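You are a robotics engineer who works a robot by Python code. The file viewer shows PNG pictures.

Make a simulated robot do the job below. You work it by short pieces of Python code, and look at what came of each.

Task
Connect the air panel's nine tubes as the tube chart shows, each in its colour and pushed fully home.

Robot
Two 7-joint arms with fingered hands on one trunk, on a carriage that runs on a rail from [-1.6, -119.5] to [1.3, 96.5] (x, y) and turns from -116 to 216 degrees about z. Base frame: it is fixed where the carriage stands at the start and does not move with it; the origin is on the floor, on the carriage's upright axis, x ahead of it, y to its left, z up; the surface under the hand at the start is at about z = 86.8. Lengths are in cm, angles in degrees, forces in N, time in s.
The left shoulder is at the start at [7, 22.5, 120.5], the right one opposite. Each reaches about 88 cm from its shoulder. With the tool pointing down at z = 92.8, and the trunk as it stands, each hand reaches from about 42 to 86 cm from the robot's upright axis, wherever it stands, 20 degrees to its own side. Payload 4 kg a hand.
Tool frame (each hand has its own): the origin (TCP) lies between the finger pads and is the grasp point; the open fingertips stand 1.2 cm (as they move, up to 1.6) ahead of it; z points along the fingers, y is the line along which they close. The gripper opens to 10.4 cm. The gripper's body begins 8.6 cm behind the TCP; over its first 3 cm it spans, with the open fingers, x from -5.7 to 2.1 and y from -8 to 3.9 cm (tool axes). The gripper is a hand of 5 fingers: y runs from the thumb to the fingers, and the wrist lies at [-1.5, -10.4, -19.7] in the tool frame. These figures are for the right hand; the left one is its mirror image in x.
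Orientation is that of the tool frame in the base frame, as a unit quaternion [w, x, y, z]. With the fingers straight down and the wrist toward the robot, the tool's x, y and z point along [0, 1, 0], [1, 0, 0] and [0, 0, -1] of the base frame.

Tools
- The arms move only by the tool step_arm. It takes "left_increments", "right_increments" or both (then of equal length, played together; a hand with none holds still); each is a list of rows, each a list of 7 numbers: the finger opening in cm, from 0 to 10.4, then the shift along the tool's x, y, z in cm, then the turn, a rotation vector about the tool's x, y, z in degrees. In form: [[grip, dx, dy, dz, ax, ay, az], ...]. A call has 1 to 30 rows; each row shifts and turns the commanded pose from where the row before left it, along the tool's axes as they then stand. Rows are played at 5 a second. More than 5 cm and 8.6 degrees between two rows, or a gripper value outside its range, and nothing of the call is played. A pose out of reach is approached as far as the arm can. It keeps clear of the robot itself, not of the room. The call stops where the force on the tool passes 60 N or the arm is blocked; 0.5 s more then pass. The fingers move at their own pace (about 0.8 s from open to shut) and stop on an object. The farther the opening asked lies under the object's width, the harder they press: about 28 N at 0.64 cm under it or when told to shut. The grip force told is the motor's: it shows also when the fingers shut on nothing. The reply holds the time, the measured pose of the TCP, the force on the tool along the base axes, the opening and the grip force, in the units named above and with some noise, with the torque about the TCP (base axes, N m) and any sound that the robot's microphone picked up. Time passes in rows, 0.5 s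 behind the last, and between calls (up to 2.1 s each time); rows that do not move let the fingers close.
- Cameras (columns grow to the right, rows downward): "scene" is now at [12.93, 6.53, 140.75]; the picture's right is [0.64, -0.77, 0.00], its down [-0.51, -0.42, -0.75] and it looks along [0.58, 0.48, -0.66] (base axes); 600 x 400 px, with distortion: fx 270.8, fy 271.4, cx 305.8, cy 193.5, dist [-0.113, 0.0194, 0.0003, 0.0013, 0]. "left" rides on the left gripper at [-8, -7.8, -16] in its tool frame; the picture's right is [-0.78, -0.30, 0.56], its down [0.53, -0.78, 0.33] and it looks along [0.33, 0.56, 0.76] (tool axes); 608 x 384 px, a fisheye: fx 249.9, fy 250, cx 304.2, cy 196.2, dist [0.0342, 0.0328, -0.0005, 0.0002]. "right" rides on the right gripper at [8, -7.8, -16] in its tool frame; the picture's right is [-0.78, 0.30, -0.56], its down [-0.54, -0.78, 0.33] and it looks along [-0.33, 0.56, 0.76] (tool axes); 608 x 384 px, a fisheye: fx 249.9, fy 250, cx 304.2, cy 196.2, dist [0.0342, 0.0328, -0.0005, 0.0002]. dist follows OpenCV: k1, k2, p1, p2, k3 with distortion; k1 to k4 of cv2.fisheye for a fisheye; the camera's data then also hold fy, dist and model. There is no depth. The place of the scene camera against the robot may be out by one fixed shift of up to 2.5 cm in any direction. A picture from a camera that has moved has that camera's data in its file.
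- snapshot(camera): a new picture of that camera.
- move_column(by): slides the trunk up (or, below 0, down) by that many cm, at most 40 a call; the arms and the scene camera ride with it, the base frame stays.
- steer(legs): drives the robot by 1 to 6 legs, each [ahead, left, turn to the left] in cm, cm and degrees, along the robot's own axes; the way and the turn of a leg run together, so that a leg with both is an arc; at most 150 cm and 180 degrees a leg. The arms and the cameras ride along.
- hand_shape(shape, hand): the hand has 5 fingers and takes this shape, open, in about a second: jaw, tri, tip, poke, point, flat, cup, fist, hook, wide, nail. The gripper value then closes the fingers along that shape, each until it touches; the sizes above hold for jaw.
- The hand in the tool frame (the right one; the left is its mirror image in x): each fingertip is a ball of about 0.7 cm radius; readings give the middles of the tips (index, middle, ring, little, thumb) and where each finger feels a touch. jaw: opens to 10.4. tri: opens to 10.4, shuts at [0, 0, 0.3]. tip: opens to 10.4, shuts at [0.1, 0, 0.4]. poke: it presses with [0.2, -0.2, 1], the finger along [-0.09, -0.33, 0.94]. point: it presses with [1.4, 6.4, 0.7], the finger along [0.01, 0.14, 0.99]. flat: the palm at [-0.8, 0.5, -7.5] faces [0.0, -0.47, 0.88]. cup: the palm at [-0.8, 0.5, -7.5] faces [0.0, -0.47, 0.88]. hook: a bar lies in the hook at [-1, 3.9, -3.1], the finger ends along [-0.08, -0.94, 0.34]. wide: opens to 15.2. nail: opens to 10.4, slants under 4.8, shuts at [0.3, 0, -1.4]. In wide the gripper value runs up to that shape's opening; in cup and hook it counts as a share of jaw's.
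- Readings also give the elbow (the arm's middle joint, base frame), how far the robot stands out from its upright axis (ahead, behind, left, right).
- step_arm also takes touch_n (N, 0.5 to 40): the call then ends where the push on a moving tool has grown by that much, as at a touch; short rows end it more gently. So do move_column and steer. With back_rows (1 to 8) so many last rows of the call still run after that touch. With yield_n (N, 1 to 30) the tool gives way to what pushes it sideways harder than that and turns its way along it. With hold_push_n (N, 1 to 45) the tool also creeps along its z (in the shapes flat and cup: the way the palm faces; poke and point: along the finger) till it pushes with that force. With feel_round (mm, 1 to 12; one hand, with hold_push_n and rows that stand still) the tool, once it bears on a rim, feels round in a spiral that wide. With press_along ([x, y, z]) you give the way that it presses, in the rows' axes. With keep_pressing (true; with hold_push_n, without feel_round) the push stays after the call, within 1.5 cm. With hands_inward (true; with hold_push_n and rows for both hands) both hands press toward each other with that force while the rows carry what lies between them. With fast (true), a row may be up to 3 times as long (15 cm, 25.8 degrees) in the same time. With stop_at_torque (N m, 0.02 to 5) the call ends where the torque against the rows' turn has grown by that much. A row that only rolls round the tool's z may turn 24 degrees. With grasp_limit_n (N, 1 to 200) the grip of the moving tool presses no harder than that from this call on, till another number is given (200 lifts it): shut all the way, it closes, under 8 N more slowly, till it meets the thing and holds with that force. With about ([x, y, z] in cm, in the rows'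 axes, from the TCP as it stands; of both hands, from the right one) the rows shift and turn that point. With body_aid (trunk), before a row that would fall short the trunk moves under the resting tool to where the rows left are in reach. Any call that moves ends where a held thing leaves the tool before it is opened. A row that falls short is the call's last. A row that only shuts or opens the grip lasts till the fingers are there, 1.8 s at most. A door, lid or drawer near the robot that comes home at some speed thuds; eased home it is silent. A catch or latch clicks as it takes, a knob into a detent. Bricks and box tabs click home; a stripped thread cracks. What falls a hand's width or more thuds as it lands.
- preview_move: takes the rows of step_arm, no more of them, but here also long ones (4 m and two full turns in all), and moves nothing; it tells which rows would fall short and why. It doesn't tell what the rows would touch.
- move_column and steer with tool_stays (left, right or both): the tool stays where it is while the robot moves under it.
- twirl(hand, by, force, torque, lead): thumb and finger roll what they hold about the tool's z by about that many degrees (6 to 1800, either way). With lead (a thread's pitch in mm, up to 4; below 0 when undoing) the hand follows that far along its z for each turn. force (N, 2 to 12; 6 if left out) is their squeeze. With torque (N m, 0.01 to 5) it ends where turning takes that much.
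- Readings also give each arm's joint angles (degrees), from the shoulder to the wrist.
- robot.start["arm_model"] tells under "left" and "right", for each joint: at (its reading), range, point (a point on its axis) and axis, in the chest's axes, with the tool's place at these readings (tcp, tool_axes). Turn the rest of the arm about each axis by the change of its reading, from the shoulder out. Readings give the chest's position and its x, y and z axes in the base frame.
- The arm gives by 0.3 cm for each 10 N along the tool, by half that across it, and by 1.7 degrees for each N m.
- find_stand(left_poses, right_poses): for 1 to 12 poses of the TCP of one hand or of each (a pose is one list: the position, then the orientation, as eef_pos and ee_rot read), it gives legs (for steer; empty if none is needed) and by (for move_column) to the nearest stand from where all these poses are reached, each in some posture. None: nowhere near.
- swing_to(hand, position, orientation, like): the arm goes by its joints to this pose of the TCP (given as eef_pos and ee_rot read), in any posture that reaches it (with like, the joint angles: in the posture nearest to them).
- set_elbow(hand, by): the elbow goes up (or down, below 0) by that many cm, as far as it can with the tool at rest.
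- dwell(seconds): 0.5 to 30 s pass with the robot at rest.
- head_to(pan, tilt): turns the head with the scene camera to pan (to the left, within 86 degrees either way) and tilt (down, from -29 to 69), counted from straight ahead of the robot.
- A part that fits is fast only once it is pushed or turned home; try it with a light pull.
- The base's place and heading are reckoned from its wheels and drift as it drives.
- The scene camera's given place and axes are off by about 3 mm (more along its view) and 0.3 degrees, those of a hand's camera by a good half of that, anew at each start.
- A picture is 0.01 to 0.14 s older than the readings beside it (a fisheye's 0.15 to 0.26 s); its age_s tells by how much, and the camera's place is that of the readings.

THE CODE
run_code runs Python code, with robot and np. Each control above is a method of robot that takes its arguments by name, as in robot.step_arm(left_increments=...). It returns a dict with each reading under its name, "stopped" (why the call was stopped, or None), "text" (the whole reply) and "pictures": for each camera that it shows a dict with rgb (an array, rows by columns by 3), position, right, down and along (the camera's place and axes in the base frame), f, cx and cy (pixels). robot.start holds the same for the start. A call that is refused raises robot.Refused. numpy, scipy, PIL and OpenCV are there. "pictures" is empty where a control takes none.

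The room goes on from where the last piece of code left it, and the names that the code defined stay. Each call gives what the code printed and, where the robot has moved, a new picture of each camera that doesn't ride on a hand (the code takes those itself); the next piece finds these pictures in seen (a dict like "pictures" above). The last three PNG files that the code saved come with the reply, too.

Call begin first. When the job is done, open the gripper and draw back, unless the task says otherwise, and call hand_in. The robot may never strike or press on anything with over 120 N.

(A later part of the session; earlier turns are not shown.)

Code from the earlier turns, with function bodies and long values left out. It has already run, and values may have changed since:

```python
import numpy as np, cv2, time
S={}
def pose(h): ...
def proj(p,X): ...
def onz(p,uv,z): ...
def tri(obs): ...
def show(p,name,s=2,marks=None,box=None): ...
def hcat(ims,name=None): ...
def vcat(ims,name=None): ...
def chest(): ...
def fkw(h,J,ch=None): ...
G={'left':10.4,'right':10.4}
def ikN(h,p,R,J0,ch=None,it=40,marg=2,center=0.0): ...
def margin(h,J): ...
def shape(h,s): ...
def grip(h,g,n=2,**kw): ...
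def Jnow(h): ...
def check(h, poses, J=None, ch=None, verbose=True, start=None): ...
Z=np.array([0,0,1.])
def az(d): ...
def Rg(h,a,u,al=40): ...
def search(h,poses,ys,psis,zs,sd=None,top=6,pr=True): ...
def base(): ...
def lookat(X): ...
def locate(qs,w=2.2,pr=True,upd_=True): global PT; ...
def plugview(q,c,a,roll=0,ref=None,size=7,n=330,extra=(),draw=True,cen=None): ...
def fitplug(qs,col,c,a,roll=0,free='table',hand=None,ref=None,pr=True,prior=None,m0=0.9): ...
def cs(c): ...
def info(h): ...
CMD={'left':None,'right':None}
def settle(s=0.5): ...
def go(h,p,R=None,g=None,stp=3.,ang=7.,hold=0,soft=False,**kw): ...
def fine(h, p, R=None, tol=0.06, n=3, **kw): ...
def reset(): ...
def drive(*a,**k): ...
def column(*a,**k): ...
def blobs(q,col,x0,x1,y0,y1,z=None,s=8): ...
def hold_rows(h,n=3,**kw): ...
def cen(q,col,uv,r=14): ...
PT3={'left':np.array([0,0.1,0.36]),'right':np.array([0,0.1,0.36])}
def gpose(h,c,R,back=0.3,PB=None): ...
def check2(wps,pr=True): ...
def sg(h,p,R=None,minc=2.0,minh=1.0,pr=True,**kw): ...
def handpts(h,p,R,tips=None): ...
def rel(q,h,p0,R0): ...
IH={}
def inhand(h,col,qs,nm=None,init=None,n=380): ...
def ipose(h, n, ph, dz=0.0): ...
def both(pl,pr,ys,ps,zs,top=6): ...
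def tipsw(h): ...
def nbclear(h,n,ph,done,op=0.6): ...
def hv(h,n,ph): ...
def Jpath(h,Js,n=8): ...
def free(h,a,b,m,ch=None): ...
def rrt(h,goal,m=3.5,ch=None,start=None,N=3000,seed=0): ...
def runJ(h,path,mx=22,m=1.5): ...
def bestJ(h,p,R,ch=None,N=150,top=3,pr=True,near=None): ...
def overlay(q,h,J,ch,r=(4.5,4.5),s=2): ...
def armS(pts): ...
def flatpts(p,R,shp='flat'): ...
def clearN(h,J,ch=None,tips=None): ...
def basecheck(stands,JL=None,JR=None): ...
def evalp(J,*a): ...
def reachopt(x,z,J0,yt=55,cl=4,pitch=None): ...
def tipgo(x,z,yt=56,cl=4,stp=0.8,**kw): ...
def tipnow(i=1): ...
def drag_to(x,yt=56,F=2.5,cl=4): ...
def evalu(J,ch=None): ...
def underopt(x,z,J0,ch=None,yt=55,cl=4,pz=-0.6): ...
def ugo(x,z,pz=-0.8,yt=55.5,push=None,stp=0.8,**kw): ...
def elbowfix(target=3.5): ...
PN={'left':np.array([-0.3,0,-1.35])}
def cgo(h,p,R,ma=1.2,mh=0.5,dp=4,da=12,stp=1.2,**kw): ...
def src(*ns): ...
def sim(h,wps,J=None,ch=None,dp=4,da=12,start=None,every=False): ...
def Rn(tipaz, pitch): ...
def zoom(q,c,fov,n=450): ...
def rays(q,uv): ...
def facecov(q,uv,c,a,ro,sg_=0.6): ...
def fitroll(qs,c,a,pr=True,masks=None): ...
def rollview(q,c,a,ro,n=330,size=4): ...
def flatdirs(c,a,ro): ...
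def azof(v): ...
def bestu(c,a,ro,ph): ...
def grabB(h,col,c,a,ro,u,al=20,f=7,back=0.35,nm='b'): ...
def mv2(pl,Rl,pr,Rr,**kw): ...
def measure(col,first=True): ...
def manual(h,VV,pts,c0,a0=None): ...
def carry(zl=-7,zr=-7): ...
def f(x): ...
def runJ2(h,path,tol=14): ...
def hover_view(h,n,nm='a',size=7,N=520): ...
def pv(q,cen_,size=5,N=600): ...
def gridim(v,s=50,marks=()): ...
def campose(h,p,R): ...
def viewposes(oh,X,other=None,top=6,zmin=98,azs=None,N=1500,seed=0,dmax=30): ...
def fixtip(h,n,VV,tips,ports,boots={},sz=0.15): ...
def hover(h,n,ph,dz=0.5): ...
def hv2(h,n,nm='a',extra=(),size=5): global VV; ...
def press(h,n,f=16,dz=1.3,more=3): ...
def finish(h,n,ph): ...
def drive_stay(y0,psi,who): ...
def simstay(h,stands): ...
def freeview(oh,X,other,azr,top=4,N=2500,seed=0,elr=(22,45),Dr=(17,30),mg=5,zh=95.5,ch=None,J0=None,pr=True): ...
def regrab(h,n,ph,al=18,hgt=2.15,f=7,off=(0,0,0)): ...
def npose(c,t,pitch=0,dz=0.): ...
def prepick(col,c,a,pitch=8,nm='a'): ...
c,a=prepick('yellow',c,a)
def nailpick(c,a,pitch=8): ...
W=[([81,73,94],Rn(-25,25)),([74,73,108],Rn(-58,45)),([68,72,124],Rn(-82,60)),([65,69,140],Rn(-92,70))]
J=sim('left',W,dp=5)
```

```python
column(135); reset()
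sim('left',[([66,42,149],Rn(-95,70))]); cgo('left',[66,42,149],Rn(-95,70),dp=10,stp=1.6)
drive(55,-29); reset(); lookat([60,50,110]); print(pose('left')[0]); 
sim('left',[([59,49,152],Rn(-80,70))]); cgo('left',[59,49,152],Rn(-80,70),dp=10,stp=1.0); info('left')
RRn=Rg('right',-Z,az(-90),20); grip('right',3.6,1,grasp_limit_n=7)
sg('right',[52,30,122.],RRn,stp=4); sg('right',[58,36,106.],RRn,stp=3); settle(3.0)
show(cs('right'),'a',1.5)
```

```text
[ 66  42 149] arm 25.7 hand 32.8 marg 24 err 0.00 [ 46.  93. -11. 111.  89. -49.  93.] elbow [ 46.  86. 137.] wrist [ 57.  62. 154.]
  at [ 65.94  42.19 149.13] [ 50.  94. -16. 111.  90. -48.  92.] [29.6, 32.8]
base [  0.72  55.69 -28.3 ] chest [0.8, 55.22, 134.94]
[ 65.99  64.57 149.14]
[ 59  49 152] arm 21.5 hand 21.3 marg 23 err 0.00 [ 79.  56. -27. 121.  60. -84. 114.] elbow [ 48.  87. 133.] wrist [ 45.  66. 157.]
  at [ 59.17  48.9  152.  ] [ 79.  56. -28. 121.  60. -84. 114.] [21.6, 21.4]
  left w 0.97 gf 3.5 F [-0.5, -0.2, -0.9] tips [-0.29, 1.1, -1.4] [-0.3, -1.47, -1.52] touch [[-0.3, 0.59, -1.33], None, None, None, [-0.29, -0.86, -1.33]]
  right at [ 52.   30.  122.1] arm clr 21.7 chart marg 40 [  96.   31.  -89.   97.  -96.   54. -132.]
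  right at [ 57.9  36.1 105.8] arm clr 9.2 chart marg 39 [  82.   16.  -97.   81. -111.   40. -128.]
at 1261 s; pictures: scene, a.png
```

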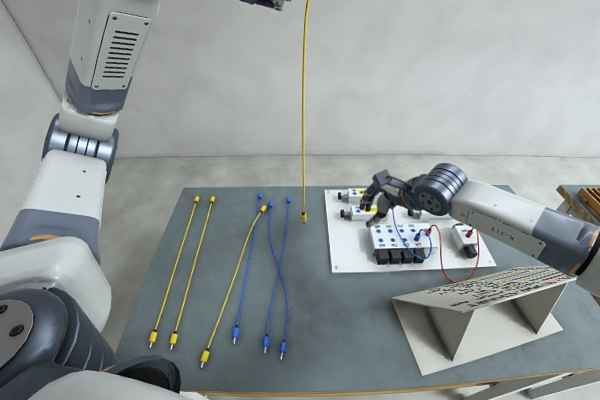

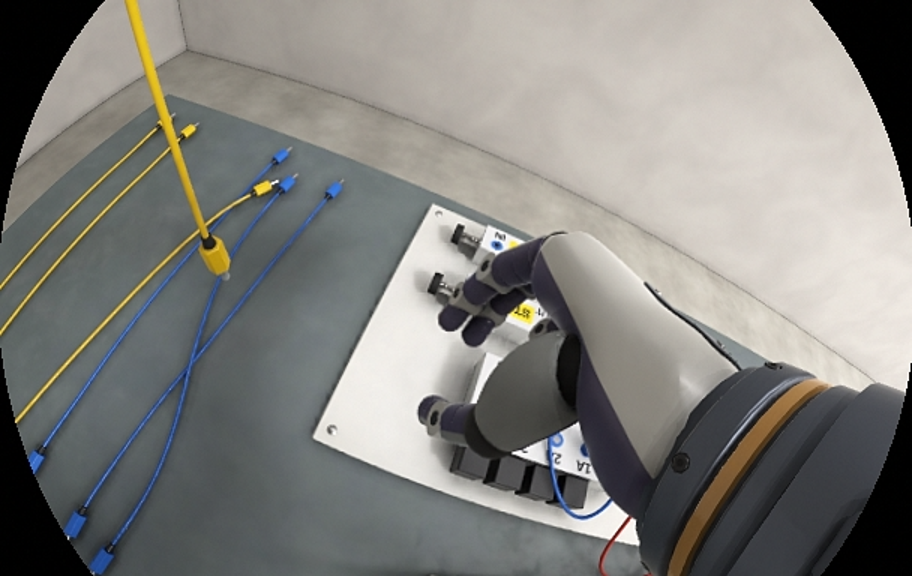

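```python
def still(h,col,c,r=30,tol=0.07,n=10):
    q=cs(h); u0=cen(q,col,proj(q,c),r); good=0
    for i in range(n):
        hold_rows(h,1); q=cs(h); u=cen(q,col,u0,12); d=np.linalg.norm(u-u0)/q['f']*np.linalg.norm(c-q['position']); u0=u
        good=good+1 if d<tol else 0
        if good>=2: break
    return q,u
def hang2(h,col,c,ph,nm='a',a0=None,al=20):
    R2=Rg(h,-Z,az(ph),al); u=az(ph); pgr=gpose(h,c,R2,0.35,PT3[h]); low=min(5,pgr[2]-92.5)
    sg(h,pgr+12*u,R2,pr=False); sg(h,pgr+12*u-low*Z,R2,pr=False); qa,uva=still(h,col,c,45); c1=onz(qa,uva,c[2])
    pgr=gpose(h,c1,R2,0.35,PT3[h]); sg(h,pgr+5*u+1.5*Z,R2,pr=False); qb,uvb=still(h,col,c1,30)
    X0,e=tri([(qa,uva),(qb,uvb)]); print('  rough',X0,e)
    R3=Rg(h,-Z,az(ph-(22 if h=='right' else 22)),al); sg(h,gpose(h,X0,R3,0.35,PT3[h])+7*az(ph-22)-min(low,2)*Z,R3,pr=False); settle(); qc=cs(h); Q=[qa,qb,qc]
    c,a,ro=fitplug(Q,col,X0,-Z if a0 is None else a0,free='all',prior=lambda cc,aa:aa[:2]*2); ro=fitroll(Q,c,a,pr=True)
    print('  flats toward',[round(azof(v)) for v in bestu(c,a,ro,ph)[:2]])
    hcat([rollview(q,c,a,ro,n=300,size=5) for q in Q],nm); return c,a,ro,Q
p,R=pose('left'); c=p+R@PN['left']-47*Z
c,a,ro,Q=hang2('right','yellow',c,-90); info('left')
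```

```text
rough [ 58.58  51.28 104.35] [1.54, 1.21]
plug [ 58.66  51.27 104.81] a [ 0.03  0.   -1.  ] az 7.8 el -88.5 roll 12 rms 0.176 dil [ 0.15 -0.39 -0.04]
   view 0 n 328 best 6.0 contrast 2.05
   view 1 n 125 best 12.0 contrast 1.91
   view 2 n 237 best 0.0 contrast 1.78
  flats toward [-66, -126]
  left w 0.97 gf 3.4 F [0.7, -0.3, -0.2] tips [-0.29, 1.1, -1.4] [-0.3, -1.47, -1.52] touch [[-0.32, 0.6, -1.4], None, None, None, [-0.31, -0.87, -1.38]]
at 1269 s; pictures: scene, a.png
```

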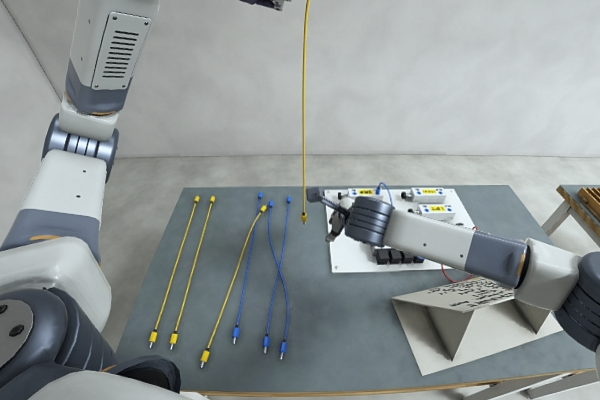

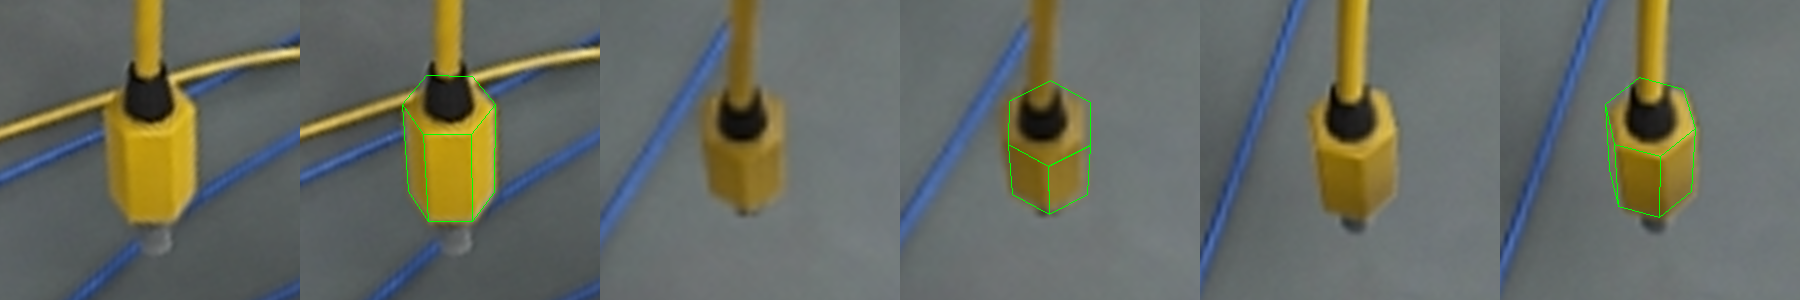

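```python
def grab2(h,col,c,a,ro,u,al=20,f=7,back=0.35,nm='a',fwd=0.0):
    R2=Rg(h,a,u,al); pg=lambda c:c-back*a-R2@(PT3[h]+np.array([fwd*(1 if h=='right' else -1),0,0]))
    o=check(h,[(pg(c)+5*u,R2),(pg(c),R2)]); assert max(x[0] for x in o)<0.05 and min(x[2][0] for x in o)>2.5
    sg(h,pg(c)+6*u,R2,pr=False); sg(h,pg(c)+1.8*u,R2,stp=1.2,pr=False); fine(h,pg(c)+1.8*u,R2,n=1); q=cs(h)
    z0=c[2]; c0=c.copy(); a0=a.copy()
    c1,a1,_=fitplug([q],col,c,a,ro,free='all',prior=lambda cc,aa:np.r_[(aa-a0)*30,(cc[2]-z0)*30],pr=False); print('  correction',(c1-c0).round(2)); im=[plugview(q,c1,a,ro,n=400,size=6)]
    if np.linalg.norm(c1-c0)<0.7: c=c1
    go(h,pg(c),R2,stp=0.6,hold=2); fine(h,pg(c),R2,n=1); im.append(plugview(cs(h),c,a,ro,n=400,size=6))
    grip(h,2.4,1,grasp_limit_n=f); G[h]=0.0; hold_rows(h,5,grasp_limit_n=f); info(h); im.append(plugview(cs(h),c,a,ro,n=400,size=6))
    p,R=pose(h); IH[h]=(R.T@(c-p),R.T@a,0.); hcat(im,nm); return R2
u=bestu(c,a,ro,-90)[0]; grab2('right','yellow',c,a,ro,u); print(Jnow('right'))
```

```text
[ 60.6  46.6 105.5] err 0.0 marg 1 arm 7.4 chart hand 15.4 chart [  80.   -1.  -96.   61.  -82.   40. -171.]
   [ 58.6  51.1 105.5] err 0.0 marg 14 arm 10.3 chart hand 18.2 table [  82.   -3. -100.   67.  -88.   36. -158.]
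  correction [ 0.05  0.12 -0.  ]
  right w 0.65 gf 6.7 F [0.2, 1.0, 0.2] tips [0.88, 1.1, 0.42] [0.02, -1.14, 0.28] touch [[0.76, 0.6, 0.27], [-0.55, 0.43, 0.7], None, None, [0.26, -0.59, 0.39]]
[  78.1   -3.   -94.1   66.6  -94.    40.  -158.4]
at 1279 s; pictures: scene, a.png
```

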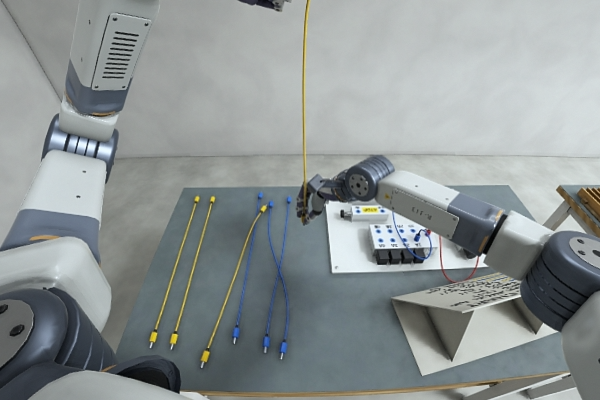

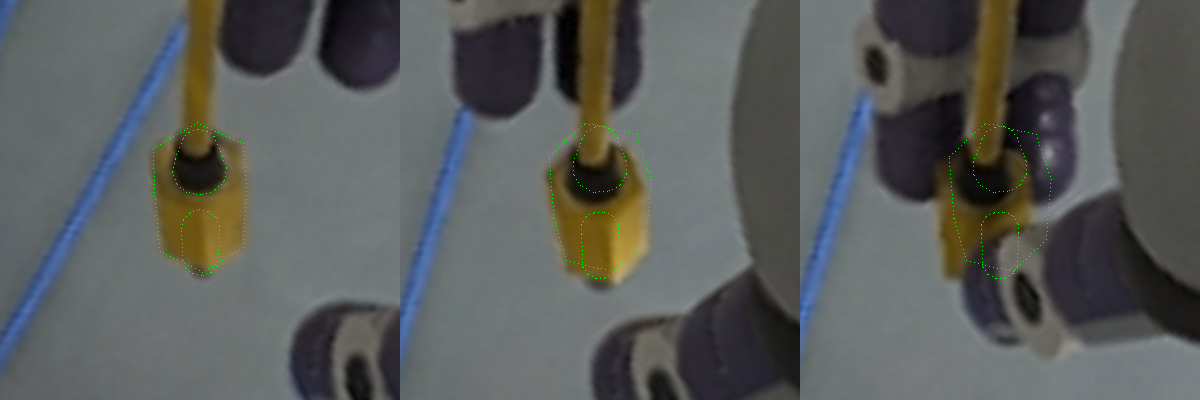

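```python
RLn=Rg('left',-Z,az(90),20)
def swap():
    sg('right',[59,46,114],RRn,stp=1.5,pr=False)
    for L_,R_2 in ((([65,59,148],Rn(-78,78)),([60,45,120],RRn)),(([66,65,134],Rn(-78,85)),([60,46,126],RRn)),(([62,61,116],Rn(-78,90)),([60,47,133],RRn))):
        mv2(*L_,*R_2,stp=1.8)
    print(np.round(Jnow('left')),np.round(Jnow('right'))); info('left'); info('right'); im=show(cs('scene'),None,1.2)
    grip('left',4.0,3,grasp_limit_n=7); reset()
    p,R=pose('left'); go('left',p+[-1,8,1],R,stp=1.5); sg('right',[60,47,135],RRn,stp=0.8,pr=False)
    sg('left',[60,68,106],RLn); shape('left','tri'); G['left']=10.4; grip('left',3.6,1); info('right')
    hcat([im,show(cs('left'),None,1.25)],'a')
swap()
```

```text
Traceback (most recent call last):
  File "code204", line 12, in <module>
    swap()
    ~~~~^^
  File "code204", line 6, in swap
    mv2(*L_,*R_2,stp=1.8)
    ~~~^^^^^^^^^^^^^^^^^^
  File "code163", line 3, in mv2
    L_=(np.array(pl,float),Rl); R_2=(np.array(pr,float),Rr); assert check2([(L_,R_2)],pr=False); go2(L_,R_2,**kw)
                                                                    ~~~~~~^^^^^^^^^^^^^^^^^^^^^
AssertionError
at 1286 s; pictures: scene
```

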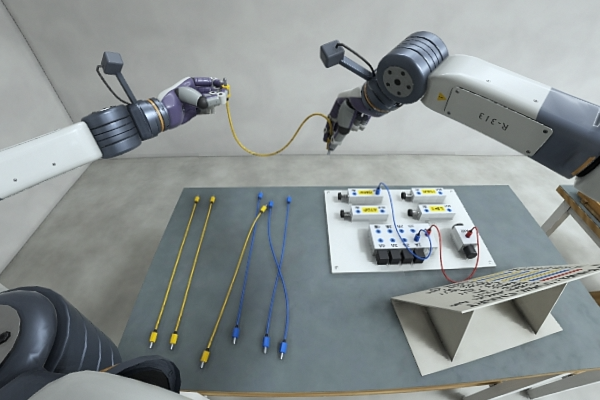

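```python
print(Jnow('left'),Jnow('right'))
for pl,Rl in (([62,61,116],Rn(-78,90)),([64,63,116],Rn(-72,80)),([64,63,116],Rn(-78,70))):
    print(check2([((np.array(pl,float),Rl),(np.array([60,47,133.]),RRn))]))
```

```text
[ 86.2 104.2 -88.2 121.9  19.5  -6.  157.6] [  99.4    3.   -87.3   76.7  -98.2   56.6 -123.3]
  gap 15.9 dist 22 | l err 10.4 m 1 arm 30.0 hand 23.5 [ 127  111 -146  125  -14   -8  171] | r err 0.0 m 23 arm 26.1 hand 38.8 [ 105    0  -83   71  -92   63 -127]
False
  gap 16.8 dist 24 | l err 2.4 m 1 arm 30.2 hand 25.5 [ 125  107 -146  125  -15  -18  171] | r err 0.0 m 23 arm 26.1 hand 38.8 [ 105    0  -83   71  -92   63 -127]
False
  gap 16.8 dist 24 | l err 0.0 m 2 arm 30.3 hand 26.5 [ 120  102 -142  122  -16  -14  170] | r err 0.0 m 23 arm 26.1 hand 38.8 [ 105    0  -83   71  -92   63 -127]
True
at 1286 s; pictures: none, as the robot has not moved
```

```python
for pl,Rl in (([66,62,124],Rn(-80,80)),([66,60,122],Rn(-85,78)),([66,60,120],Rn(-90,75))):
    print(check2([((np.array(pl,float),Rl),(np.array([61,46,136.]),RRn))]))
mv2([66,60,120],Rn(-90,75),[61,46,136],RRn,stp=1.5)
def letgo():
    print(np.round(Jnow('left')),np.round(Jnow('right'))); info('left'); info('right'); im=show(cs('scene'),None,1.2)
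    grip('left',4.0,3,grasp_limit_n=7); reset()
    p,R=pose('left'); go('left',p+[-1,7,1],R,stp=1.5)
    sg('left',[62,66,108],RLn); shape('left','tri'); G['left']=10.4; grip('left',3.6,1); info('right')
    hcat([im,show(cs('left'),None,1.25)],'a')
letgo()
```

```text
gap 16.6 dist 21 | l err 0.0 m 1 arm 35.0 hand 33.5 [ 126  101 -138  120   -8   -8  171] | r err 0.0 m 21 arm 25.2 hand 37.5 [ 107   -2  -81   64  -89   65 -132]
True
  gap 15.8 dist 20 | l err 0.4 m 1 arm 34.2 hand 31.7 [ 132   98 -146  117   -9   -4  171] | r err 0.0 m 21 arm 25.2 hand 37.5 [ 107   -2  -81   64  -89   65 -132]
True
  gap 16.1 dist 22 | l err 0.2 m 1 arm 32.9 hand 30.0 [ 128   94 -146  112   38    5  122] | r err 0.0 m 21 arm 25.2 hand 37.5 [ 107   -2  -81   64  -89   65 -132]
True
[ 130.   94. -148.  112.   47.    5.  114.] [ 107.   -1.  -81.   66.  -90.   65. -131.]
  left w 0.97 gf 3.4 F [-0.2, -0.9, -0.7] tips [-0.29, 1.1, -1.4] [-0.3, -1.47, -1.52] touch [[-0.27, 0.63, -1.42], None, None, None, [-0.25, -0.81, -1.45]]
  right w 0.66 gf 6.8 F [-0.3, 0.5, -0.3] tips [0.75, 1.16, 0.37] [0.02, -1.14, 0.28] touch [[0.75, 0.57, 0.33], [-0.52, 0.39, 0.6], None, None, [0.19, -0.61, 0.39]]
  left at [ 62.   65.9 108.1] arm clr 35.0 table marg 18 [-30. 129. -12. 123.  10. -24. 153.]
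  right w 0.72 gf 7.0 F [0.7, -0.8, 0.2] tips [0.75, 1.16, 0.37] [0.02, -1.14, 0.28] touch [[0.72, 0.61, 0.25], [-0.49, 0.39, 0.66], None, None, [0.16, -0.65, 0.36]]
at 1299 s; pictures: scene, a.png
```

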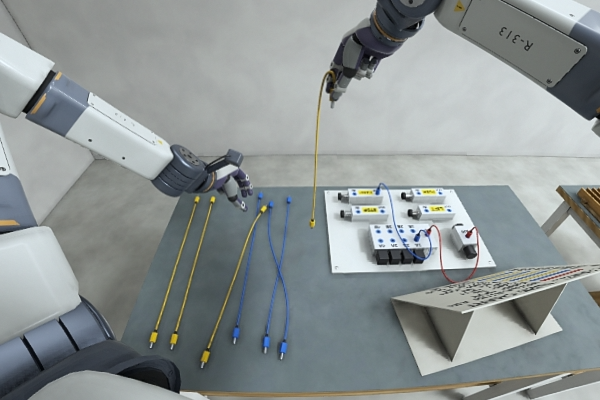

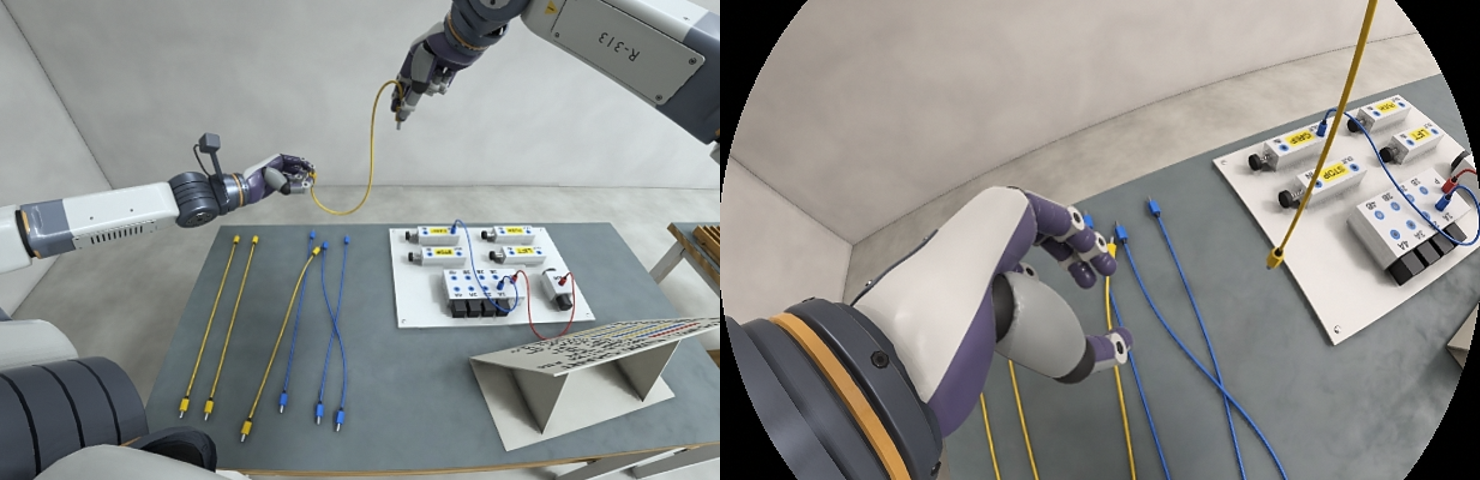

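```python
def jline(h,A,B,n=9,pr=True):
    mn=[99,99,99]; pR=pose('right')[0]
    for t in np.linspace(0,1,n):
        J=A+(B-A)*t; p,R,_=fkw(h,J); ca,chh=[float(v[0]) for v in clearN(h,J)]; P=handpts(h,p,R); dt=np.linalg.norm((P-[pR[0]-2,pR[1]+3,0])[:,:2],axis=1).min()
        mn=[min(mn[0],ca),min(mn[1],chh),min(mn[2],dt)]
        if pr: print(np.round(J),np.round(p),'arm %.1f hand %.1f tube %.1f'%(ca,chh,dt))
    return mn
h='left'; Ja=Jnow(h); pt=np.array([62,66,108.]); Js,e,P=ikN(h,pt,RLn,np.array([[40,55,-45,120,50,-70,55.],[70,60,-80,120,50,-60,60]]),it=40); print(np.round(Js),e,np.round(P[:,3]))
jline(h,Ja,Js[1])
```

```text
[[ 15.  90. -32. 123.  46. -46.  87.]
 [ 59.  90. -77. 123.  46. -46.  87.]] [0. 0.] [[ 36. 101. 135.]
 [ 36. 101. 134.]]
[-30. 129. -12. 123.  10. -24. 153.] [ 62.  66. 108.] arm 23.9 hand 20.5 tube 16.0
[-18. 124. -21. 123.  15. -27. 144.] [ 64.  70. 110.] arm 25.2 hand 22.9 tube 18.9
[ -7. 119. -29. 123.  19. -30. 136.] [ 65.  74. 111.] arm 26.5 hand 23.9 tube 21.4
[  4. 114. -37. 123.  24. -32. 128.] [ 65.  76. 111.] arm 27.5 hand 23.9 tube 23.0
[ 15. 109. -45. 123.  28. -35. 120.] [ 65.  76. 111.] arm 28.4 hand 23.2 tube 23.6
[ 26. 105. -53. 123.  33. -38. 112.] [ 64.  75. 109.] arm 29.1 hand 22.2 tube 23.0
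[ 37. 100. -61. 123.  37. -41. 103.] [ 64.  73. 108.] arm 29.5 hand 21.1 tube 21.3
[ 48.  95. -69. 123.  42. -43.  95.] [ 63.  70. 108.] arm 29.7 hand 20.5 tube 18.9
[ 59.  90. -77. 123.  46. -46.  87.] [ 62.  66. 108.] arm 29.5 hand 20.6 tube 16.0
at 1299 s; pictures: none, as the robot has not moved
```

```python
Js,e,P=ikN(h,np.array([61,60,104.]),RLn,np.array([[55,70,-70,120,50,-55,70.]]),it=40); print(np.round(Js),e); Jb=Js[0]; print(jline(h,Ja,Jb,pr=False))
runJ2(h,[Ja+(Jb-Ja)*t for t in (0.25,0.5,0.8,1.0)],tol=25); reset()
p,R=pose('right'); c=p+[-2.3,2.5,-39.5]
c,a,ro,Q=hang2('left','yellow',c,90); print(Jnow(h))
```

```text
[[ 48.  78. -68. 122.  34. -54.  96.]] [0.]
[23.93425540662175, 16.561075549695023, np.float64(11.07204984646826)]
   [-11. 116. -26. 123.  16. -32. 140.] off 1
   [ 11. 103. -42. 123.  23. -39. 124.] off 2
   [ 21.  88. -46. 122.  29. -48. 107.] off 11
   [ 44.  78. -65. 122.  35. -54.  95.] off 4
  rough [64.08 49.13 95.7 ] [0.27, 0.27]
plug [64.52 48.88 95.54] a [ 0.03  0.05 -1.  ] az 62.5 el -86.7 roll -3 rms 0.153 dil [-0.12 -0.   -0.21]
   view 0 n 272 best 51.0 contrast 5.49
   view 1 n 142 best 57.0 contrast 1.71
   view 2 n 261 best 57.0 contrast 2.40
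  flats toward [66, 126]
[ 50.3  64.3 -77.1  93.6  51.7 -28.8  58. ]
at 1312 s; pictures: scene, a.png
```

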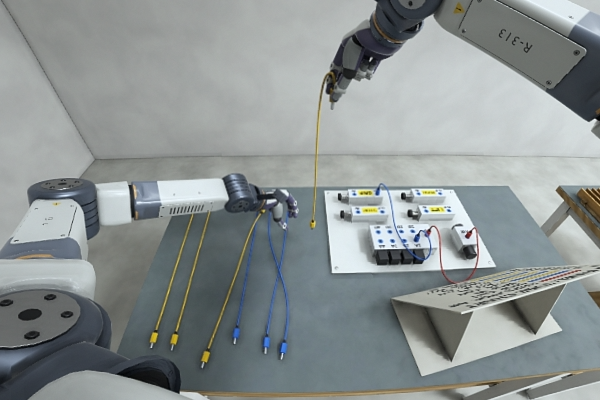

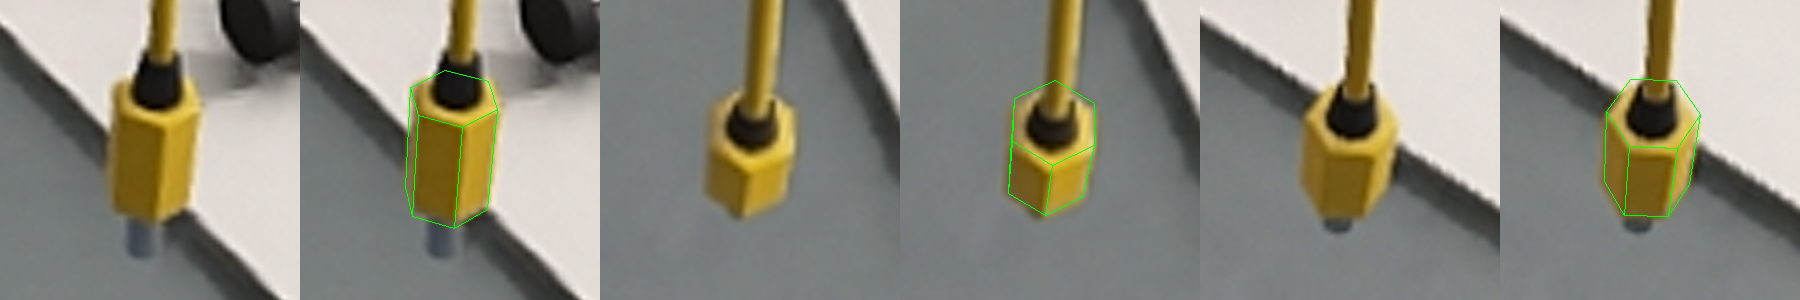

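```python
u=bestu(c,a,ro,90)[0]; grab2('left','yellow',c,a,ro,u)
mv2([61,58,103],RLn,[60,45,127],RRn,stp=1.5)
for ph in (-70,-90,-110):
    print('R GRIPIN',ph,np.round(nbclear('right','GRIPIN',ph,['GRIPOUT']),1)); search('right',hv('right','GRIPIN',ph),range(10,70,6),range(-10,60,10),(124,130,136),sd=[Jnow('right')],top=3)
for ph in (40,55,70):
    print('L 1B',ph,np.round(nbclear('left','1B',ph,['1A','P']),1)); search('left',hv('left','1B',ph),range(-10,40,6),range(-30,30,10),(130,136),sd=[[85,50,-80,80,70,-60,40]],top=3)
```

```text
[66.5 53.6 96.5] err 0.0 marg 48 arm 24.0 table hand 9.2 table [ 54.  62. -77.  96.  51. -36.  57.]
   [64.5 49.  96.2] err 0.0 marg 46 arm 23.7 table hand 9.0 table [ 53.  57. -76.  98.  43. -41.  65.]
  correction [-0.01 -0.01 -0.  ]
  left w 0.38 gf 7.2 F [0.4, -0.3, 0.4] tips [-0.84, 1.21, 0.45] [0.04, -0.88, 0.29] touch [[-0.73, 0.79, 0.46], [0.34, 0.43, 0.61], None, None, [-0.17, -0.4, 0.29]]
R GRIPIN -70 [2.3 1.9]
   (16, 50, 130) marg 38 clr 8.7 [  85.   70.  -91.   75. -100.   44. -134.] [  69.   62.  -95.   63.  -99.   24. -134.]
   (10, 50, 130) marg 40 clr 8.0 [  86.   61.  -92.   68. -102.   44. -130.] [  70.   53.  -94.   56. -101.   26. -132.]
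   (22, 50, 130) marg 32 clr 9.2 [  84.   78.  -90.   79.  -97.   43. -139.] [  68.   70.  -96.   68.  -93.   21. -140.]
R GRIPIN -90 [1.6 1.3]
   (16, 40, 136) marg 36 clr 11.3 [  83.   50.  -97.   69. -122.   46.  -97.] [  68.   39.  -99.   50. -128.   29.  -91.]
   (22, 30, 136) marg 42 clr 10.3 [  83.   41.  -97.   65. -118.   43. -104.] [  68.   31.  -99.   45. -121.   27. -104.]
   (34, 40, 136) marg 35 clr 13.0 [  78.   75.  -94.   83. -117.   39. -110.] [  62.   63.  -97.   67. -129.   20.  -96.]
R GRIPIN -110 [1.5 0.8]
   (52, 20, 136) marg 36 clr 10.1 [  81.   59.  -95.   74. -120.   43. -102.] [  66.   49.  -98.   56. -128.   26.  -95.]
   (58, 10, 136) marg 37 clr 8.3 [  82.   47.  -95.   62. -111.   40. -117.] [  66.   35.  -96.   39. -105.   23. -125.]
   (58, 40, 130) marg 38 clr 11.1 [  84.   99.  -93.   86. -109.   44. -116.] [  72.   88. -109.   75. -122.   19.  -93.]
L 1B 40 [1.1 2. ]
   (-4, -20, 136) marg 37 clr 9.3 [ 57.  75. -65.  79. 120. -59. -34.] [ 44.  63. -66.  62. 127. -50. -52.]
   (8, -20, 130) marg 54 clr 11.0 [ 68.  67. -67.  88. 108. -59. -10.] [ 53.  60. -70.  78. 110. -45. -25.]
   (8, -20, 136) marg 52 clr 13.3 [ 62.  65. -68.  86. 107. -53. -15.] [ 48.  55. -69.  71. 112. -42. -32.]
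L 1B 55 [0.7 1.5]
   (-4, -20, 130) marg 42 clr 9.1 [ 66.  82. -70.  90. 113. -53. -10.] [ 51.  74. -75.  81. 122. -36. -27.]
   (-4, -10, 136) marg 53 clr 8.8 [ 62.  63. -67.  81. 106. -53. -12.] [ 49.  53. -67.  65. 111. -42. -30.]
   (-4, -20, 136) marg 38 clr 11.6 [ 59.  80. -70.  88. 115. -46. -15.] [ 44.  69. -72.  73. 126. -34. -36.]
L 1B 70 [0.2 0.7]
   (-10, -20, 130) marg 41 clr 9.2 [ 68.  90. -74.  93. 110. -46.   1.] [ 54.  82. -84.  84. 123. -26. -18.]
   (-4, -20, 136) marg 47 clr 11.9 [ 61.  84. -75.  97.  99. -36.  12.] [ 47.  73. -80.  82. 109. -19.  -6.]
   (-4, -10, 130) marg 51 clr 9.3 [ 70.  69. -70.  93.  93. -51.  16.] [ 55.  62. -75.  83.  93. -33.   6.]
at 1322 s; pictures: scene, a.png
```

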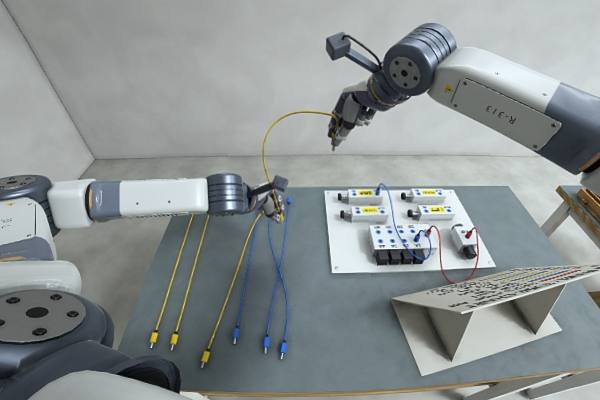

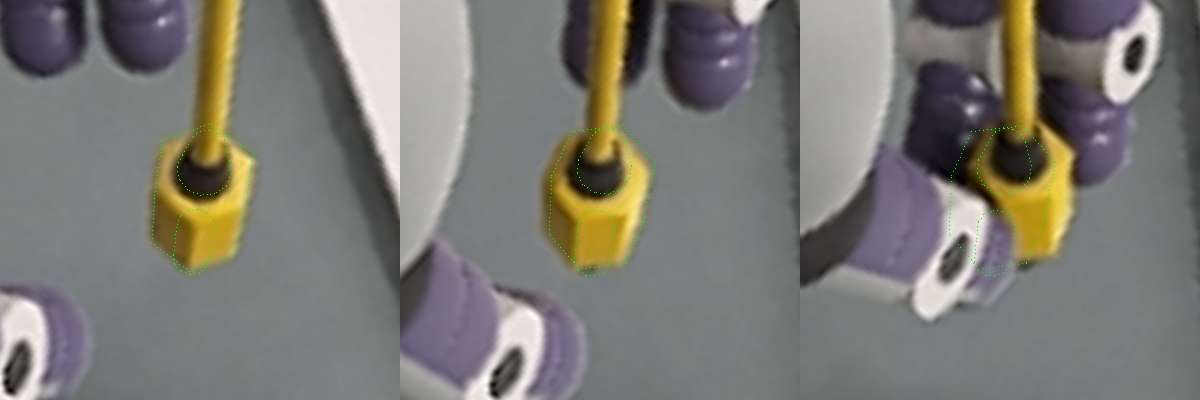

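```python
V=measure('yellow'); info('left'); info('right')
r1=inhand('left','yellow',V['left'],nm='a'); r2=inhand('right','yellow',V['right'],nm='b')
for phL,pl in ((105,[70,48,102]),(120,[68,46,101])):
    both([(np.array(pl,float),Rg('left',-Z,az(phL),25))],hv('right','GRIPIN',-90),range(10,60,6),range(-10,40,5),(124,130,136),top=3)
```

```text
left w 0.36 gf 7.1 F [0.5, -1.1, -0.7] tips [-0.95, 1.25, 0.39] [-0.04, -0.85, 0.29] touch [[-0.74, 0.83, 0.44], [0.3, 0.24, 0.16], None, None, [-0.21, -0.4, 0.3]]
  right w 0.72 gf 7.0 F [-0.2, 0.3, -0.2] tips [0.75, 1.16, 0.37] [0.02, -1.14, 0.28] touch [[0.7, 0.63, 0.25], [-0.55, 0.4, 0.64], None, None, [0.21, -0.6, 0.49]]
left in hand c [0.06 0.44 0.86] a [ 0.06 -0.14  0.99] alpha 3.3 side -8.2 roll -37 tip [0.21 0.08 3.33]
right in hand c [-0.42  0.41  0.83] a [-0.13 -0.13  0.98] alpha 7.5 side -7.7 roll -16 tip [-0.74  0.07  3.28]
(34, 15, 136) L m 36 c 28.2 [ 67.  13. -80.  62.  48. -44.  67.] R m 30 c 9.1 [  71.   19. -106.   42. -134.   30. -103.]
(46, 10, 136) L m 29 c 28.2 [ 67.   6. -81.  64.  38. -50.  82.] R m 37 c 8.8 [  70.   25. -104.   43. -126.   23. -117.]
(40, 10, 136) L m 35 c 27.2 [ 60.  12. -68.  68.  35. -52.  70.] R m 36 c 8.5 [  70.   18. -105.   39. -127.   26. -113.]
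(34, 15, 136) L m 34 c 26.3 [ 64.  11. -80.  70.  29. -57.  94.] R m 30 c 9.1 [  71.   19. -106.   42. -134.   30. -103.]
(40, 10, 136) L m 33 c 26.3 [ 63.  10. -79.  73.  25. -62. 100.] R m 36 c 8.5 [  70.   18. -105.   39. -127.   26. -113.]
(22, 25, 136) L m 30 c 24.6 [ 67.   7. -80.  58.  42. -45.  75.] R m 29 c 9.9 [  71.   17. -107.   39. -135.   35.  -94.]
at 1329 s; pictures: scene, a.png, b.png
```

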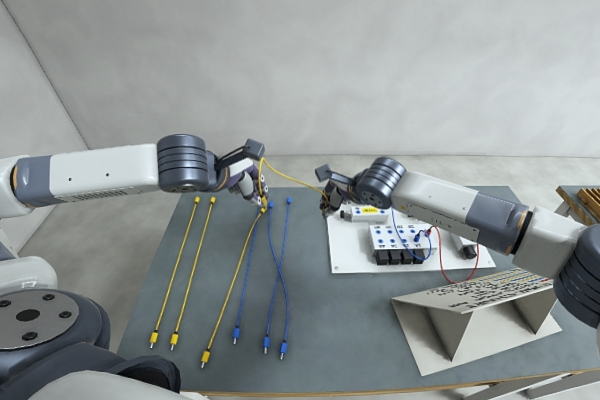

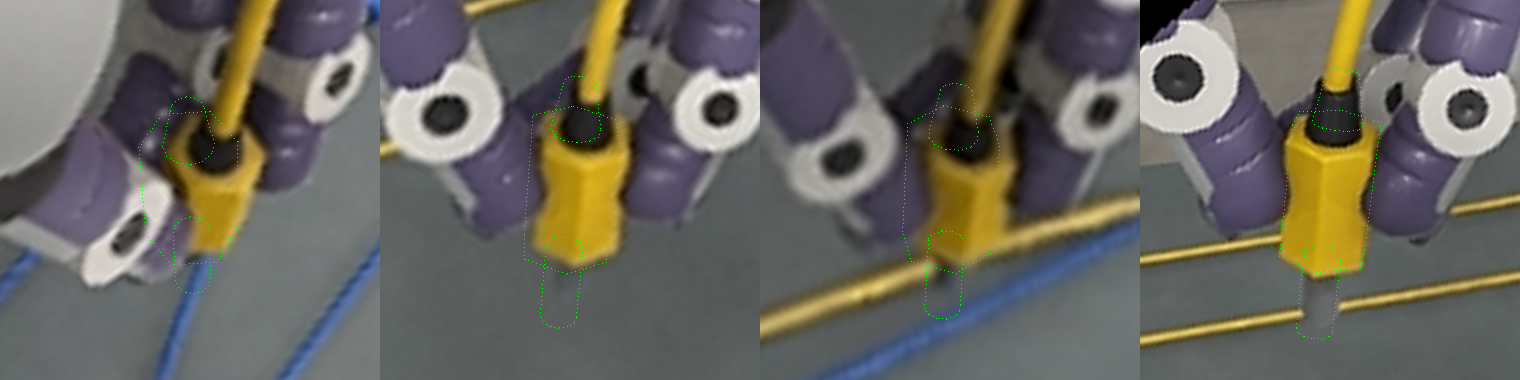

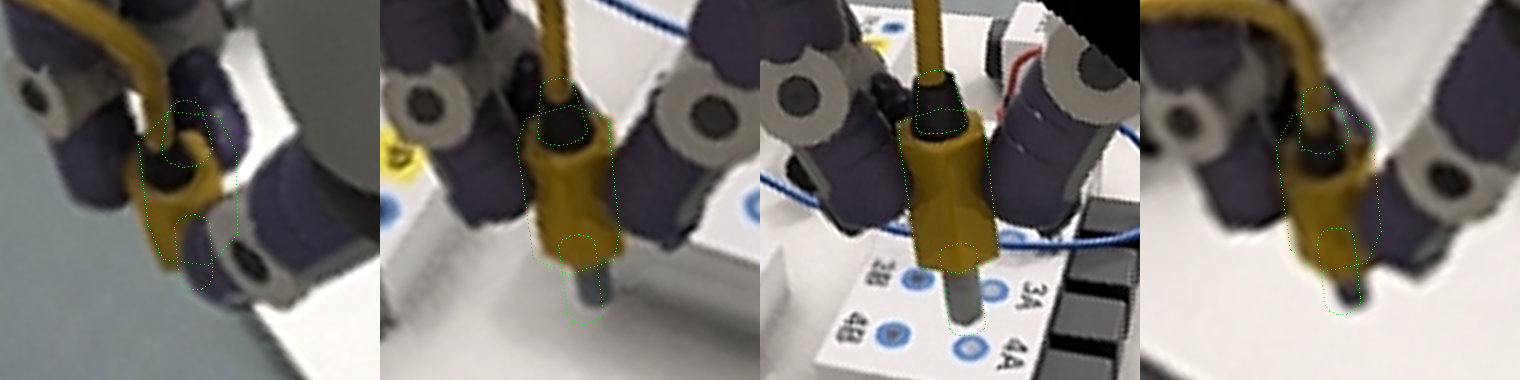

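```python
def handviews(h,V,nm):
    p0,R0=pose(h); Q=[rel(q,h,p0,R0) for q in V[h]]; c0=p0+R0@np.array([0,0.1,0.9])
    VH[h]=([pv(q,c0,6.5,450) for q in Q],p0,R0,c0); hcat([gridim(v) for v in VH[h][0]],nm)
VH={}; handviews('left',V,'a'); handviews('right',V,'b')
```

```text
at 1329 s; pictures: a.png, b.png
```

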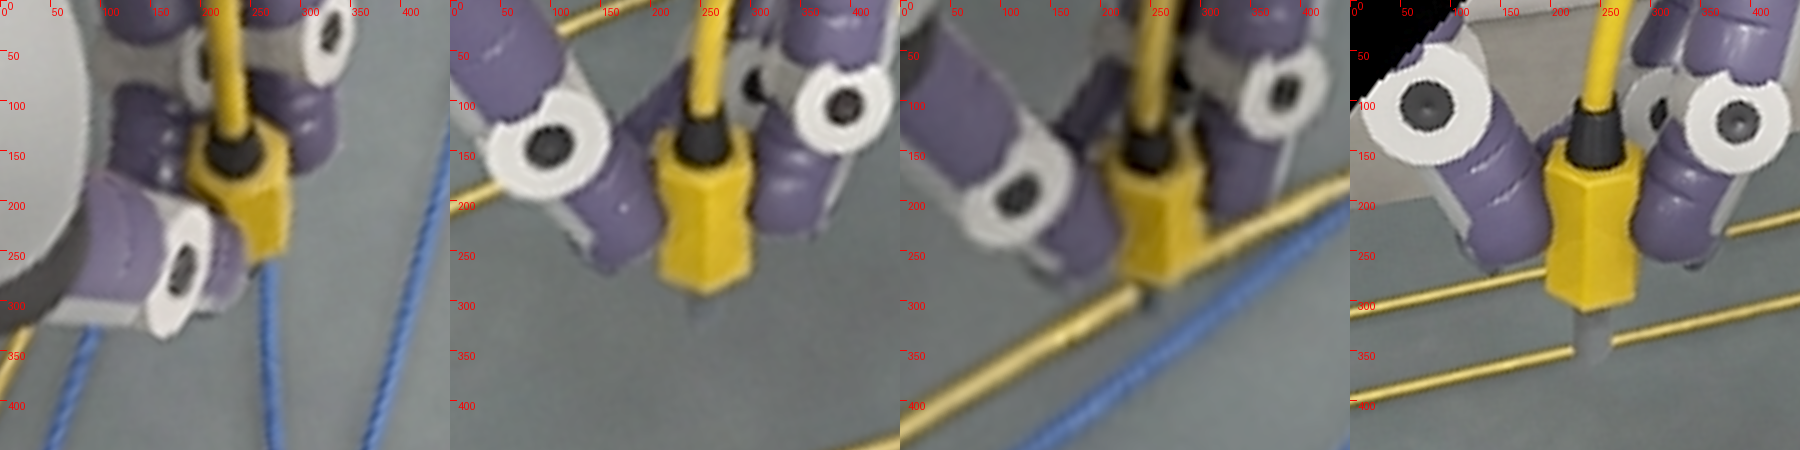

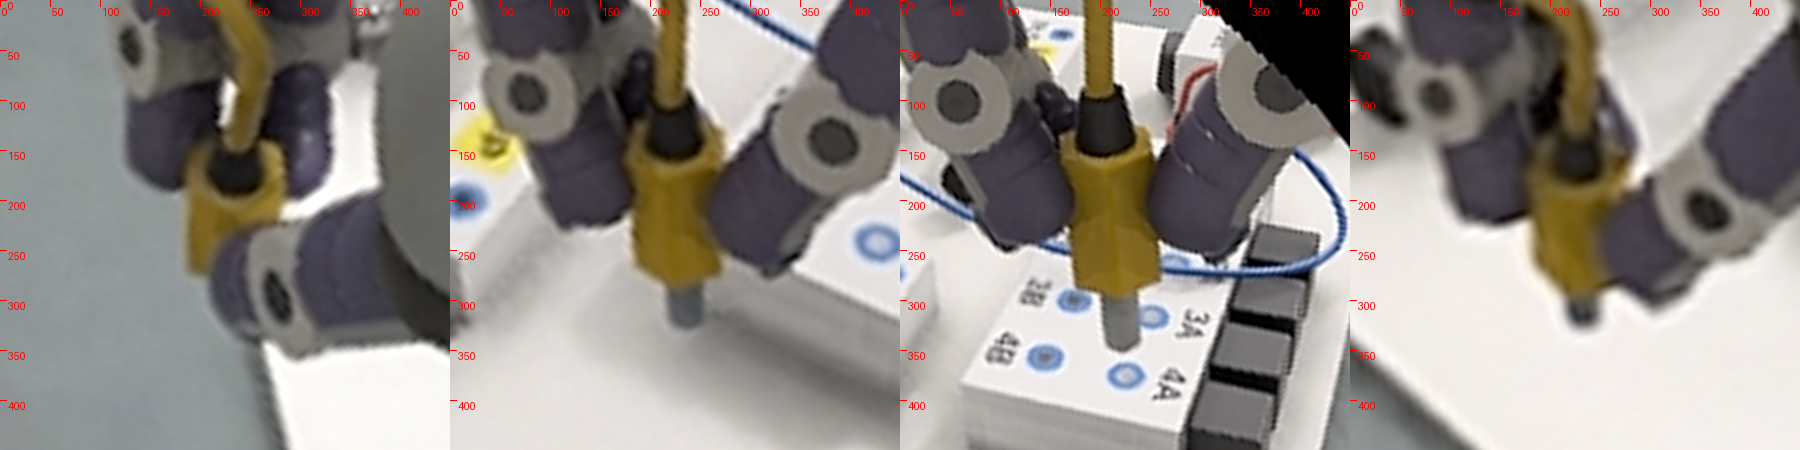

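```python
def handfit(h,pts,nm=None):
    VV_,p0,R0,c0=VH[h]; c,a=manual(h,VV_,pts,c0); cl,al_=R0.T@(c-p0),R0.T@a; IH[h]=(cl,al_,0.); s=1 if h=='left' else -1
    print(h,'c',cl.round(2),'alpha %.1f side %.1f'%(np.degrees(np.arctan2(s*al_[0],al_[2])),np.degrees(np.arcsin(al_[1]))),'tip',(cl+2.5*al_).round(2))
    return hcat([plugview(v,c,a,0,n=300,size=6) for v in VV_],nm)
i1=handfit('left',[(0,-1.1,(234,158)),(0,1.1,(243,222)),(1,-1.1,(254,148)),(1,1.1,(255,261)),(2,-1.1,(249,158)),(2,1.1,(254,247)),(3,-1.1,(245,158)),(3,1.1,(240,291)),(3,2.5,(243,355))])
i2=handfit('right',[(0,-1.1,(236,175)),(0,1.1,(233,240)),(1,-1.1,(225,141)),(1,1.1,(229,256)),(1,2.5,(236,318)),(2,-1.1,(206,143)),(2,1.1,(216,275)),(2,2.5,(222,342)),(3,-1.1,(229,165)),(3,1.1,(228,262)),(3,2.5,(233,314))])
vcat([i1,i2],'a')
```

```text
res [-3.0, 1.0, 0.0, 10.0, 0.0, 8.0, -3.0, 5.0, 0.0, -0.0, -2.0, 7.0, 13.0, -7.0, 12.0, -13.0, 5.0, -4.0]
left c [-0.13  0.52  0.82] alpha 14.3 side -3.7 tip [0.49 0.36 3.23]
  res [3.0, -2.0, 0.0, 6.0, -4.0, 12.0, -2.0, 4.0, -6.0, 4.0, 10.0, 3.0, 8.0, -5.0, 7.0, -1.0, -3.0, -6.0, 1.0, -8.0, -3.0, -5.0]
right c [-0.15  0.23  0.74] alpha 17.1 side -4.1 tip [-0.89  0.06  3.12]
at 1329 s; pictures: a.png
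```

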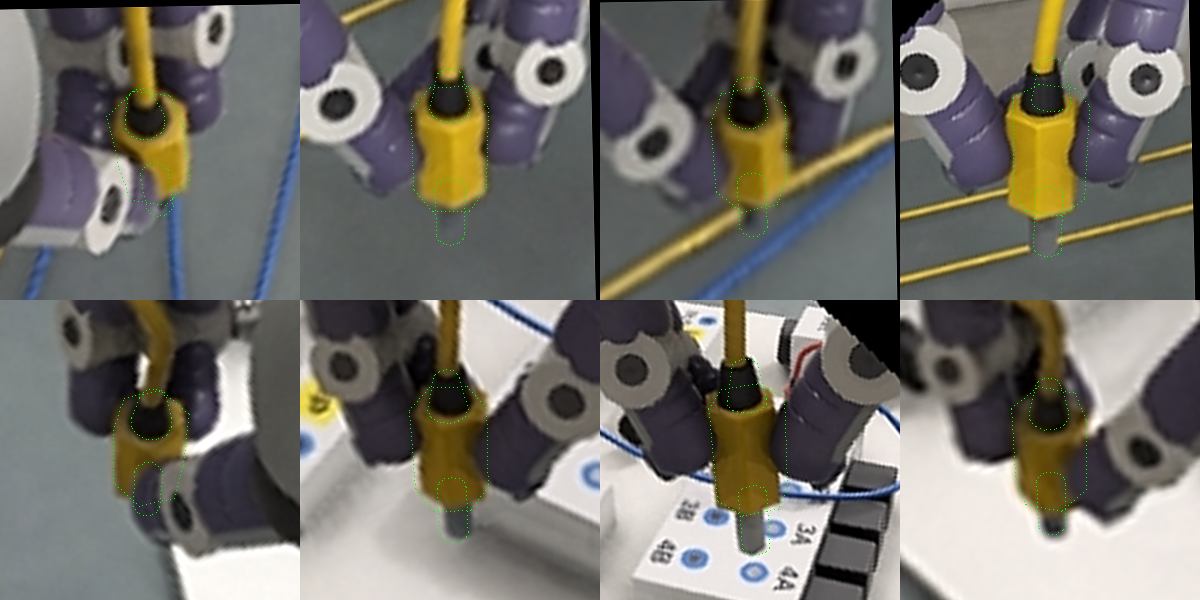

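```python
def gostand(y0,psi,z,look=(72,25,90)):
    b=base(); zc=chest()[0][2]; m=basecheck([(b[1],b[2],zc),(b[1],b[2],max(z,zc)),(y0,psi,max(z,zc)),(y0,psi,z)]); assert m>3.5,m
    if z>zc+0.7: column(z)
    drive(y0,psi)
    if z<zc-0.7: column(z)
    reset(); lookat(list(look))
carry(); gostand(40,10,135)
h='right'; n='GRIPIN'; ph=-90; RV=Rg('left',-Z,az(105),25)
pH,RH=ipose(h,n,ph,12)
mv2([66,52,120],RV,pH+[-8,0,12],RH,stp=2.5); settle(); qa=[cs('left'),cs('right')]
mv2([70,50,110],RV,pH,RH,stp=2); settle(); qb=[cs('left'),cs('right')]
locate(qa+qb)
mv2([70,48,101],RV,*ipose(h,n,ph,3.5),stp=1.5)
hover(h,n,ph,0.7); hv2(h,n)
```

```text
(np.float64(55.69), np.float64(-28.3), np.float64(135.02)) (np.float64(55.69), np.float64(-28.3), np.float64(135.02)) [23.97 29.98 24.46 18.81]
   (np.float64(55.69), np.float64(-28.3), np.float64(135.02)) (40, 10, np.float64(135.02)) [23.97 29.98 21.05 18.81]
   (40, 10, np.float64(135.02)) (40, 10, 135) [23.97 29.98 21.03 31.78]
base [ 0.61 39.79  9.7 ] chest [0.49, 39.99, 134.97]
panel [ 0.03 -0.03  0.16] 27 rms 0.072
  right w 0.72 gf 7.0 F [-1.3, 0.8, -0.1] tips [0.75, 1.16, 0.37] [0.15, -1.08, 0.17] touch [[0.69, 0.61, 0.33], [-0.46, 0.46, 0.5], None, None, [0.26, -0.59, 0.29]]
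at 1352 s; pictures: scene, a.png
```

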